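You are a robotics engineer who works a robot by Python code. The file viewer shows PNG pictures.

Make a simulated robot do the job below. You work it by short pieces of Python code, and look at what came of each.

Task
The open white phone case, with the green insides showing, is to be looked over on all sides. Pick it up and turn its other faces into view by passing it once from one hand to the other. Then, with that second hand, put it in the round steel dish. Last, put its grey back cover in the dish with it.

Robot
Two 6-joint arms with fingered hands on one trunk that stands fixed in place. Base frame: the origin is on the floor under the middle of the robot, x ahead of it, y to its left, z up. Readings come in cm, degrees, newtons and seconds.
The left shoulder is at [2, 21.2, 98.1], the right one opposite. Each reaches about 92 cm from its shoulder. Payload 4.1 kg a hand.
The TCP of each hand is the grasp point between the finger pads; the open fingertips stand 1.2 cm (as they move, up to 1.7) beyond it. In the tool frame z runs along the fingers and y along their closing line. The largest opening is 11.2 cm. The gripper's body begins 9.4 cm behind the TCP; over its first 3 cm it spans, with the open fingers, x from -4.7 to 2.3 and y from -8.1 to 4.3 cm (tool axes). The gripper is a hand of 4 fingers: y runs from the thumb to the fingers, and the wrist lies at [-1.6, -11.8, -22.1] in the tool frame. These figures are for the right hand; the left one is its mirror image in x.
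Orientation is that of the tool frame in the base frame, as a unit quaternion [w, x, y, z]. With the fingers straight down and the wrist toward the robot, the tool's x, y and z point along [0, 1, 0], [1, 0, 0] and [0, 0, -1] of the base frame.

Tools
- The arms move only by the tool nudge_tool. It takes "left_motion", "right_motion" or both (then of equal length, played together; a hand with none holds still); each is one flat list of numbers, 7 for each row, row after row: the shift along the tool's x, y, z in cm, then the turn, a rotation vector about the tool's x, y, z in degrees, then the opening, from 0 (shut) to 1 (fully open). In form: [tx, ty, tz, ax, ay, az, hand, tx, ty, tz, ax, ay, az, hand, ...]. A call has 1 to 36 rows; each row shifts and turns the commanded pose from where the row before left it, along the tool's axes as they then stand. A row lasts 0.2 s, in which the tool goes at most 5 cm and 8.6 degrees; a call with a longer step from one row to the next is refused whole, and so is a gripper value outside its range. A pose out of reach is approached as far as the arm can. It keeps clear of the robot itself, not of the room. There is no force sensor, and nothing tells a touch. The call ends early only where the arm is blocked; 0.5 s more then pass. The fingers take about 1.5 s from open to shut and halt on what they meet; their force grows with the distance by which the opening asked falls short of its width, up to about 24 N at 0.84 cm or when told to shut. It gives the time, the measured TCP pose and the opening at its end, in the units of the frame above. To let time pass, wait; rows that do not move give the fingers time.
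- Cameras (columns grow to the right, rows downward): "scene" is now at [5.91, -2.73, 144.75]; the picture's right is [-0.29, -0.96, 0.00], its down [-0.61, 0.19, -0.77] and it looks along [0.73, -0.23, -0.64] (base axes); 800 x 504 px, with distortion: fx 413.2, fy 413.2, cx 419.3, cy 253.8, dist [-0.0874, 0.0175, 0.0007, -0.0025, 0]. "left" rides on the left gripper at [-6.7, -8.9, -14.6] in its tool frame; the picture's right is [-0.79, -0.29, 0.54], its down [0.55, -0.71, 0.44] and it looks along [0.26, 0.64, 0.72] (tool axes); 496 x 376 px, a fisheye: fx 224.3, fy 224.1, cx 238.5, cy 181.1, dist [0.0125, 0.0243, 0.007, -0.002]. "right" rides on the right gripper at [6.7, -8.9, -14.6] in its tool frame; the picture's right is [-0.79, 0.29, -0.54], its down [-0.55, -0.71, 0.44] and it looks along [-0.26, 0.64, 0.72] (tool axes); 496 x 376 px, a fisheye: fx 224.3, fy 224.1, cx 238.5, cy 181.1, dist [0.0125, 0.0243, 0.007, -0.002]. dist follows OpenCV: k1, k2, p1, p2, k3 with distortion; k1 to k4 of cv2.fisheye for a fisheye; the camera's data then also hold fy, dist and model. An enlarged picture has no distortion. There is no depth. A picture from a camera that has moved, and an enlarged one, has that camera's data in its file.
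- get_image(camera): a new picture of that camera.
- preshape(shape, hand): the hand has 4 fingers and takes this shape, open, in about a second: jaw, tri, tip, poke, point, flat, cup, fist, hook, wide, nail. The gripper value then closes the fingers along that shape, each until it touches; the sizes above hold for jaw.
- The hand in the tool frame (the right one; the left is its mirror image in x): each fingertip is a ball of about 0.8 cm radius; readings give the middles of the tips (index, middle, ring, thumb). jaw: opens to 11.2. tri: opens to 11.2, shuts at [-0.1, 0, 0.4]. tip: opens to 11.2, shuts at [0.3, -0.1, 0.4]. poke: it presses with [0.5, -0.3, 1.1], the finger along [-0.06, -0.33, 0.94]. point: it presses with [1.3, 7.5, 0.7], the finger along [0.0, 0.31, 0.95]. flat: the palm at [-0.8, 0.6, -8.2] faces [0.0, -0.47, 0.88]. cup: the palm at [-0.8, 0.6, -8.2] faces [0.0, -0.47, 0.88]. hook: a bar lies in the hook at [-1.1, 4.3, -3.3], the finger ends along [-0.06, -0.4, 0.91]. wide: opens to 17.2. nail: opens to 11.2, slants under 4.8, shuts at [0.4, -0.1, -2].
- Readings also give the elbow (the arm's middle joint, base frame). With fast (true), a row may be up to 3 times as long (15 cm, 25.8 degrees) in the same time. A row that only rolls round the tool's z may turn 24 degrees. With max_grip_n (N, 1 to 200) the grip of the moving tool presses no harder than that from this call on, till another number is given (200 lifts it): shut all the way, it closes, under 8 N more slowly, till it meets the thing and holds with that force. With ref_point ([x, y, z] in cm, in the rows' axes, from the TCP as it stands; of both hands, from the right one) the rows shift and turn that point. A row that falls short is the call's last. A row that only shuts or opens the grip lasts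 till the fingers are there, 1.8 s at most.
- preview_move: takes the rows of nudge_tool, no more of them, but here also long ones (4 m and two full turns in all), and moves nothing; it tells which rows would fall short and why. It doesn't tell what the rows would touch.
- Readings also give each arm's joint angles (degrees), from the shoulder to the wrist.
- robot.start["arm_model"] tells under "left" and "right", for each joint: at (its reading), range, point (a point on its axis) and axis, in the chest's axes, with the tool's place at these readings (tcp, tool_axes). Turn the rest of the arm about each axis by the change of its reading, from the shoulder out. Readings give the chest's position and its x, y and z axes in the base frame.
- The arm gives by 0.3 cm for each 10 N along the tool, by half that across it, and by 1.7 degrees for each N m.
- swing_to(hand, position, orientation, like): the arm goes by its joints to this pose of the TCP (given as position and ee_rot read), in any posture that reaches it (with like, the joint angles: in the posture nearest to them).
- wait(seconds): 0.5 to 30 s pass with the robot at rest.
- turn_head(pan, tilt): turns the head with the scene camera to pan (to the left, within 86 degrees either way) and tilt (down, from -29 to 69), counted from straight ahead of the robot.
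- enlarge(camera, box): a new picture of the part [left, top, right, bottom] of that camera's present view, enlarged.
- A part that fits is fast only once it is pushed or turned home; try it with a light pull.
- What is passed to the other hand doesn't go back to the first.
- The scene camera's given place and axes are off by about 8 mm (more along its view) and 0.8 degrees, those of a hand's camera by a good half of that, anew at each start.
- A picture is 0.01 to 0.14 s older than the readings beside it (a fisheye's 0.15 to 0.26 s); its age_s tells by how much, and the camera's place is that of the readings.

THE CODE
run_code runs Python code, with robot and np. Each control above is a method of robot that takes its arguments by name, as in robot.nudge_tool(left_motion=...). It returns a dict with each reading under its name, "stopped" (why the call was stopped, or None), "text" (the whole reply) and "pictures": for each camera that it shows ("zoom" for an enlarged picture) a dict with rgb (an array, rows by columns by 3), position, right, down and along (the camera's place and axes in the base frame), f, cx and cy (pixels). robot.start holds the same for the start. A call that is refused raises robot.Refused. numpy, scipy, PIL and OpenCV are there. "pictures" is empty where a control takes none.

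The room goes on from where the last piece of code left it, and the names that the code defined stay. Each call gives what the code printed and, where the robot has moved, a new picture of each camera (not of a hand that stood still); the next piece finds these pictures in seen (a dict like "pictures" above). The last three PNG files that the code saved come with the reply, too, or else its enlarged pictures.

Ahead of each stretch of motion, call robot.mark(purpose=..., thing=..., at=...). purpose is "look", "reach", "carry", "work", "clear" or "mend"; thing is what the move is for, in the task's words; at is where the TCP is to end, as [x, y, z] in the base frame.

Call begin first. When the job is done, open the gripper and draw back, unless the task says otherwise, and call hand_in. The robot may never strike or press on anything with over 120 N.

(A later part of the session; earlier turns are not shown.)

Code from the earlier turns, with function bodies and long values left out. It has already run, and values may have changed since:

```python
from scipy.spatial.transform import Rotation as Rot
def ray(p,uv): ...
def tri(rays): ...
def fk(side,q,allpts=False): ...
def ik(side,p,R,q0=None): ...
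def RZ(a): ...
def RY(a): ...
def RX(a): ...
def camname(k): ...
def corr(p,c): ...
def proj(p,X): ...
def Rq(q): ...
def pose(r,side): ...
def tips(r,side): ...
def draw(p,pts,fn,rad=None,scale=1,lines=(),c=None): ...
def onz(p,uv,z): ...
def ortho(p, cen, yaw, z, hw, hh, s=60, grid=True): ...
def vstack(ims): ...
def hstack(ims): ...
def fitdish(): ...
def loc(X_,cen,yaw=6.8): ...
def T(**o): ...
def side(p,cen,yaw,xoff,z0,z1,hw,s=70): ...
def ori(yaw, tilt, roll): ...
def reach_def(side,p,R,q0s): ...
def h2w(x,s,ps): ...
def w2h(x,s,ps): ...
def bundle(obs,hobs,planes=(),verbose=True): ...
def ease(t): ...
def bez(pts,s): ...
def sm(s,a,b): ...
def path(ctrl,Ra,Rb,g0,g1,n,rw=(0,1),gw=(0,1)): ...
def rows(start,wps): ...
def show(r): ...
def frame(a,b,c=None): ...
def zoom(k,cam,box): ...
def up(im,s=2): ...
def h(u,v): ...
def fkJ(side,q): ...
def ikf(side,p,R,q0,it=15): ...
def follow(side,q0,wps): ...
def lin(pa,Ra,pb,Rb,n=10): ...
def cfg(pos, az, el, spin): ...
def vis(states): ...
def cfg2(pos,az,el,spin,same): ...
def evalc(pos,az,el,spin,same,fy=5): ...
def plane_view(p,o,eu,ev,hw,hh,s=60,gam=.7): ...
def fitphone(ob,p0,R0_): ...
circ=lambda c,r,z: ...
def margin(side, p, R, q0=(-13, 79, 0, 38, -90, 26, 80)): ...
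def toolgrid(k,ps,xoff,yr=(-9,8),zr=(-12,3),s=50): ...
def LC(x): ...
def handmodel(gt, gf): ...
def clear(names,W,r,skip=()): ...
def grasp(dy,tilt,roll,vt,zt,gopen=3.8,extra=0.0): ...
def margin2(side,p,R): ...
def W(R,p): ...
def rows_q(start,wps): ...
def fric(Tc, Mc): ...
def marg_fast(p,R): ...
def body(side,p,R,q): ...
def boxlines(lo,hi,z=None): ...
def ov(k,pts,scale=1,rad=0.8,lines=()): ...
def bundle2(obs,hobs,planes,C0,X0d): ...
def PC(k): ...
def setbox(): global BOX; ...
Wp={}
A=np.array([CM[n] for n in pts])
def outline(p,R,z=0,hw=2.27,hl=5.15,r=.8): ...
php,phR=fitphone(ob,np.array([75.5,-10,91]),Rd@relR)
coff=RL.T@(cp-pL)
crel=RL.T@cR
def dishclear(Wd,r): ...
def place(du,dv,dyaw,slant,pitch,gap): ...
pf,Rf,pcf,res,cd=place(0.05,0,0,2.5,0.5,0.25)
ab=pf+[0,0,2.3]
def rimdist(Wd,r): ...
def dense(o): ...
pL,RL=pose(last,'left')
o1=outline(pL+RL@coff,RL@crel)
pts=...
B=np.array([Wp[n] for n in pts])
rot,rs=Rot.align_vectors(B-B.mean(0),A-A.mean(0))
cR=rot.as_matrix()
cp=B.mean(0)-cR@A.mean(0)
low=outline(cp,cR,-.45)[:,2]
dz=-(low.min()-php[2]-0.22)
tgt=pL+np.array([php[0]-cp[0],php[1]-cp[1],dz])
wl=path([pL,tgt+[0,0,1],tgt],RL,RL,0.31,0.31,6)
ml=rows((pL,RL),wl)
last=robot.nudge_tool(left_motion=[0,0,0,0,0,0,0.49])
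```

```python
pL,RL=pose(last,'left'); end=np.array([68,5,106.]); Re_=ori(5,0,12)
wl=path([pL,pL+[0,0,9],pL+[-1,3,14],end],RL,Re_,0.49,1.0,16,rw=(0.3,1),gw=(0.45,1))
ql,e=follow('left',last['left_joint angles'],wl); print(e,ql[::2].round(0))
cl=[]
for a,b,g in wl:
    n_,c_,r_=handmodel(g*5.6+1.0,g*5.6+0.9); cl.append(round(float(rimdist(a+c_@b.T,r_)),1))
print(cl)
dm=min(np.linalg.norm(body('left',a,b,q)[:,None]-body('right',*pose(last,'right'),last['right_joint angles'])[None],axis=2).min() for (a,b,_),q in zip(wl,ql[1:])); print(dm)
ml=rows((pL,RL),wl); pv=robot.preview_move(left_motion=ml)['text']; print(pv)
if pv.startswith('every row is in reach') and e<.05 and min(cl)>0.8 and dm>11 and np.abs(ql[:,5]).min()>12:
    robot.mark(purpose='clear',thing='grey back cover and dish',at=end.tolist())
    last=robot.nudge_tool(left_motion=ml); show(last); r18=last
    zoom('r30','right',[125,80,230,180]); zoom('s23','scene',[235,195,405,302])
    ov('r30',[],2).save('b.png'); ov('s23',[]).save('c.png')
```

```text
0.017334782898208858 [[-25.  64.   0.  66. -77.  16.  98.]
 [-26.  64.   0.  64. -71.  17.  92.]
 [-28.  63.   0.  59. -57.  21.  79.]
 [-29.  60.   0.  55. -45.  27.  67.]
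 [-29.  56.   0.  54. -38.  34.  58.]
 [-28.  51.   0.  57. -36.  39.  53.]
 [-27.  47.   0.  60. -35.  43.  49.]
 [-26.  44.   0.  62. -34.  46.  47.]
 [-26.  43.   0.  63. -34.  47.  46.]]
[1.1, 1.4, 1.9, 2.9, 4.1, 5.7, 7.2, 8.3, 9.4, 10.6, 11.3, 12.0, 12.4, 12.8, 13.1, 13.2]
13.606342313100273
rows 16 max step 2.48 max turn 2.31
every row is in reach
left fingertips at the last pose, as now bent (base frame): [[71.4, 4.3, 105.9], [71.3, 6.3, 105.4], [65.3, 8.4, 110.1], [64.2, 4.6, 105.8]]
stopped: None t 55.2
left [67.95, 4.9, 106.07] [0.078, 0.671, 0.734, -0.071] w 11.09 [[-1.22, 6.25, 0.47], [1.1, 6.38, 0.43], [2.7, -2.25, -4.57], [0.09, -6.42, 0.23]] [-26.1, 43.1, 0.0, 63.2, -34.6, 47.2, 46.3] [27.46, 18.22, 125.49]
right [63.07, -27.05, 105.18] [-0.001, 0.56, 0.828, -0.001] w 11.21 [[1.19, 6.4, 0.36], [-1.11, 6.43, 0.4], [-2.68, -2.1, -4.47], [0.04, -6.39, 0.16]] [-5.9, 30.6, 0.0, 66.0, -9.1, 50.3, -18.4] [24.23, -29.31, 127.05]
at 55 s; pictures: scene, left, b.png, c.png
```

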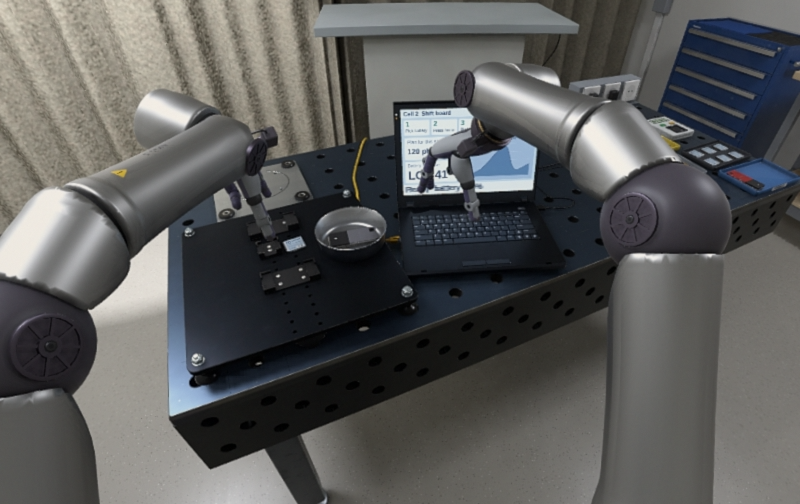

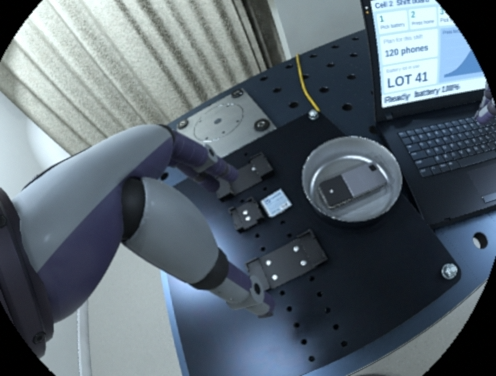

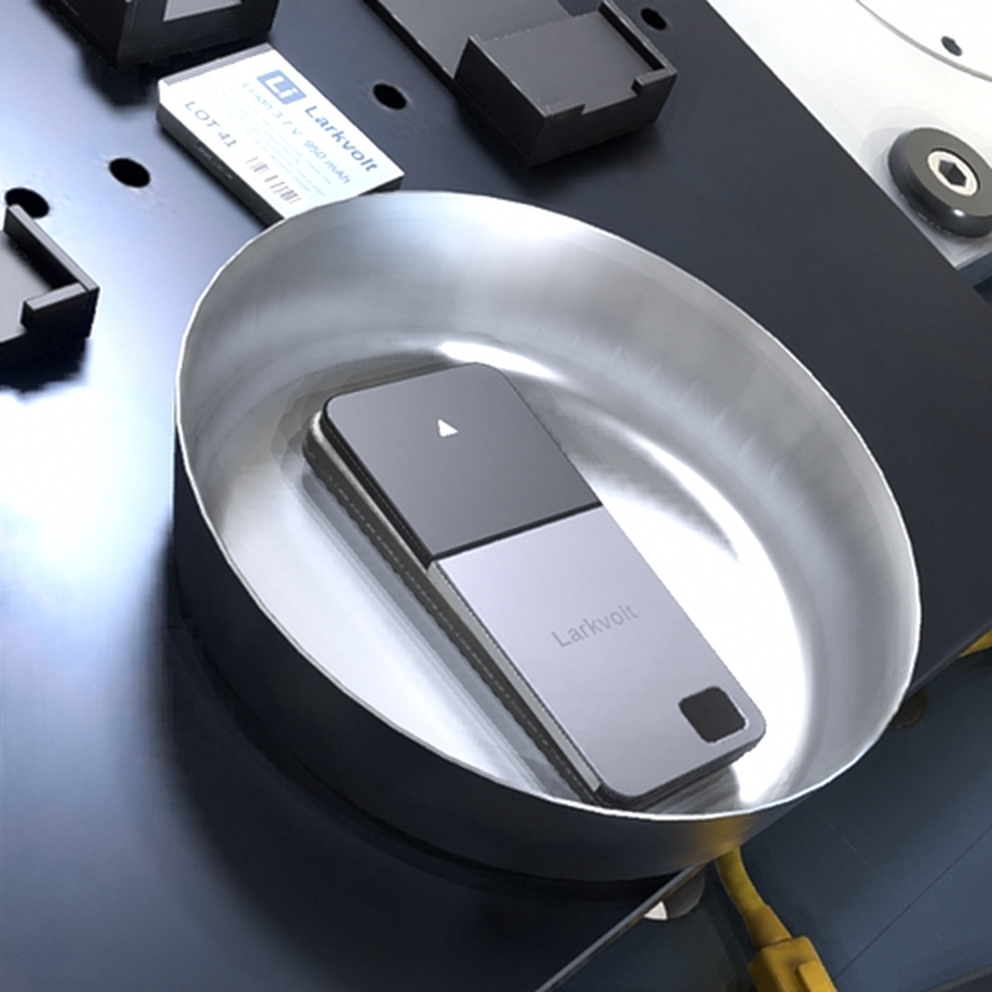

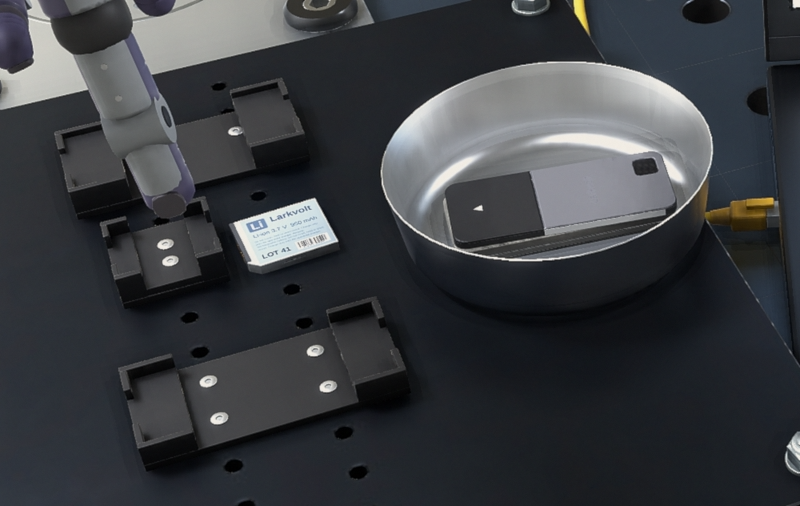

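Request:
hand_in()

```text
Handed in.
```

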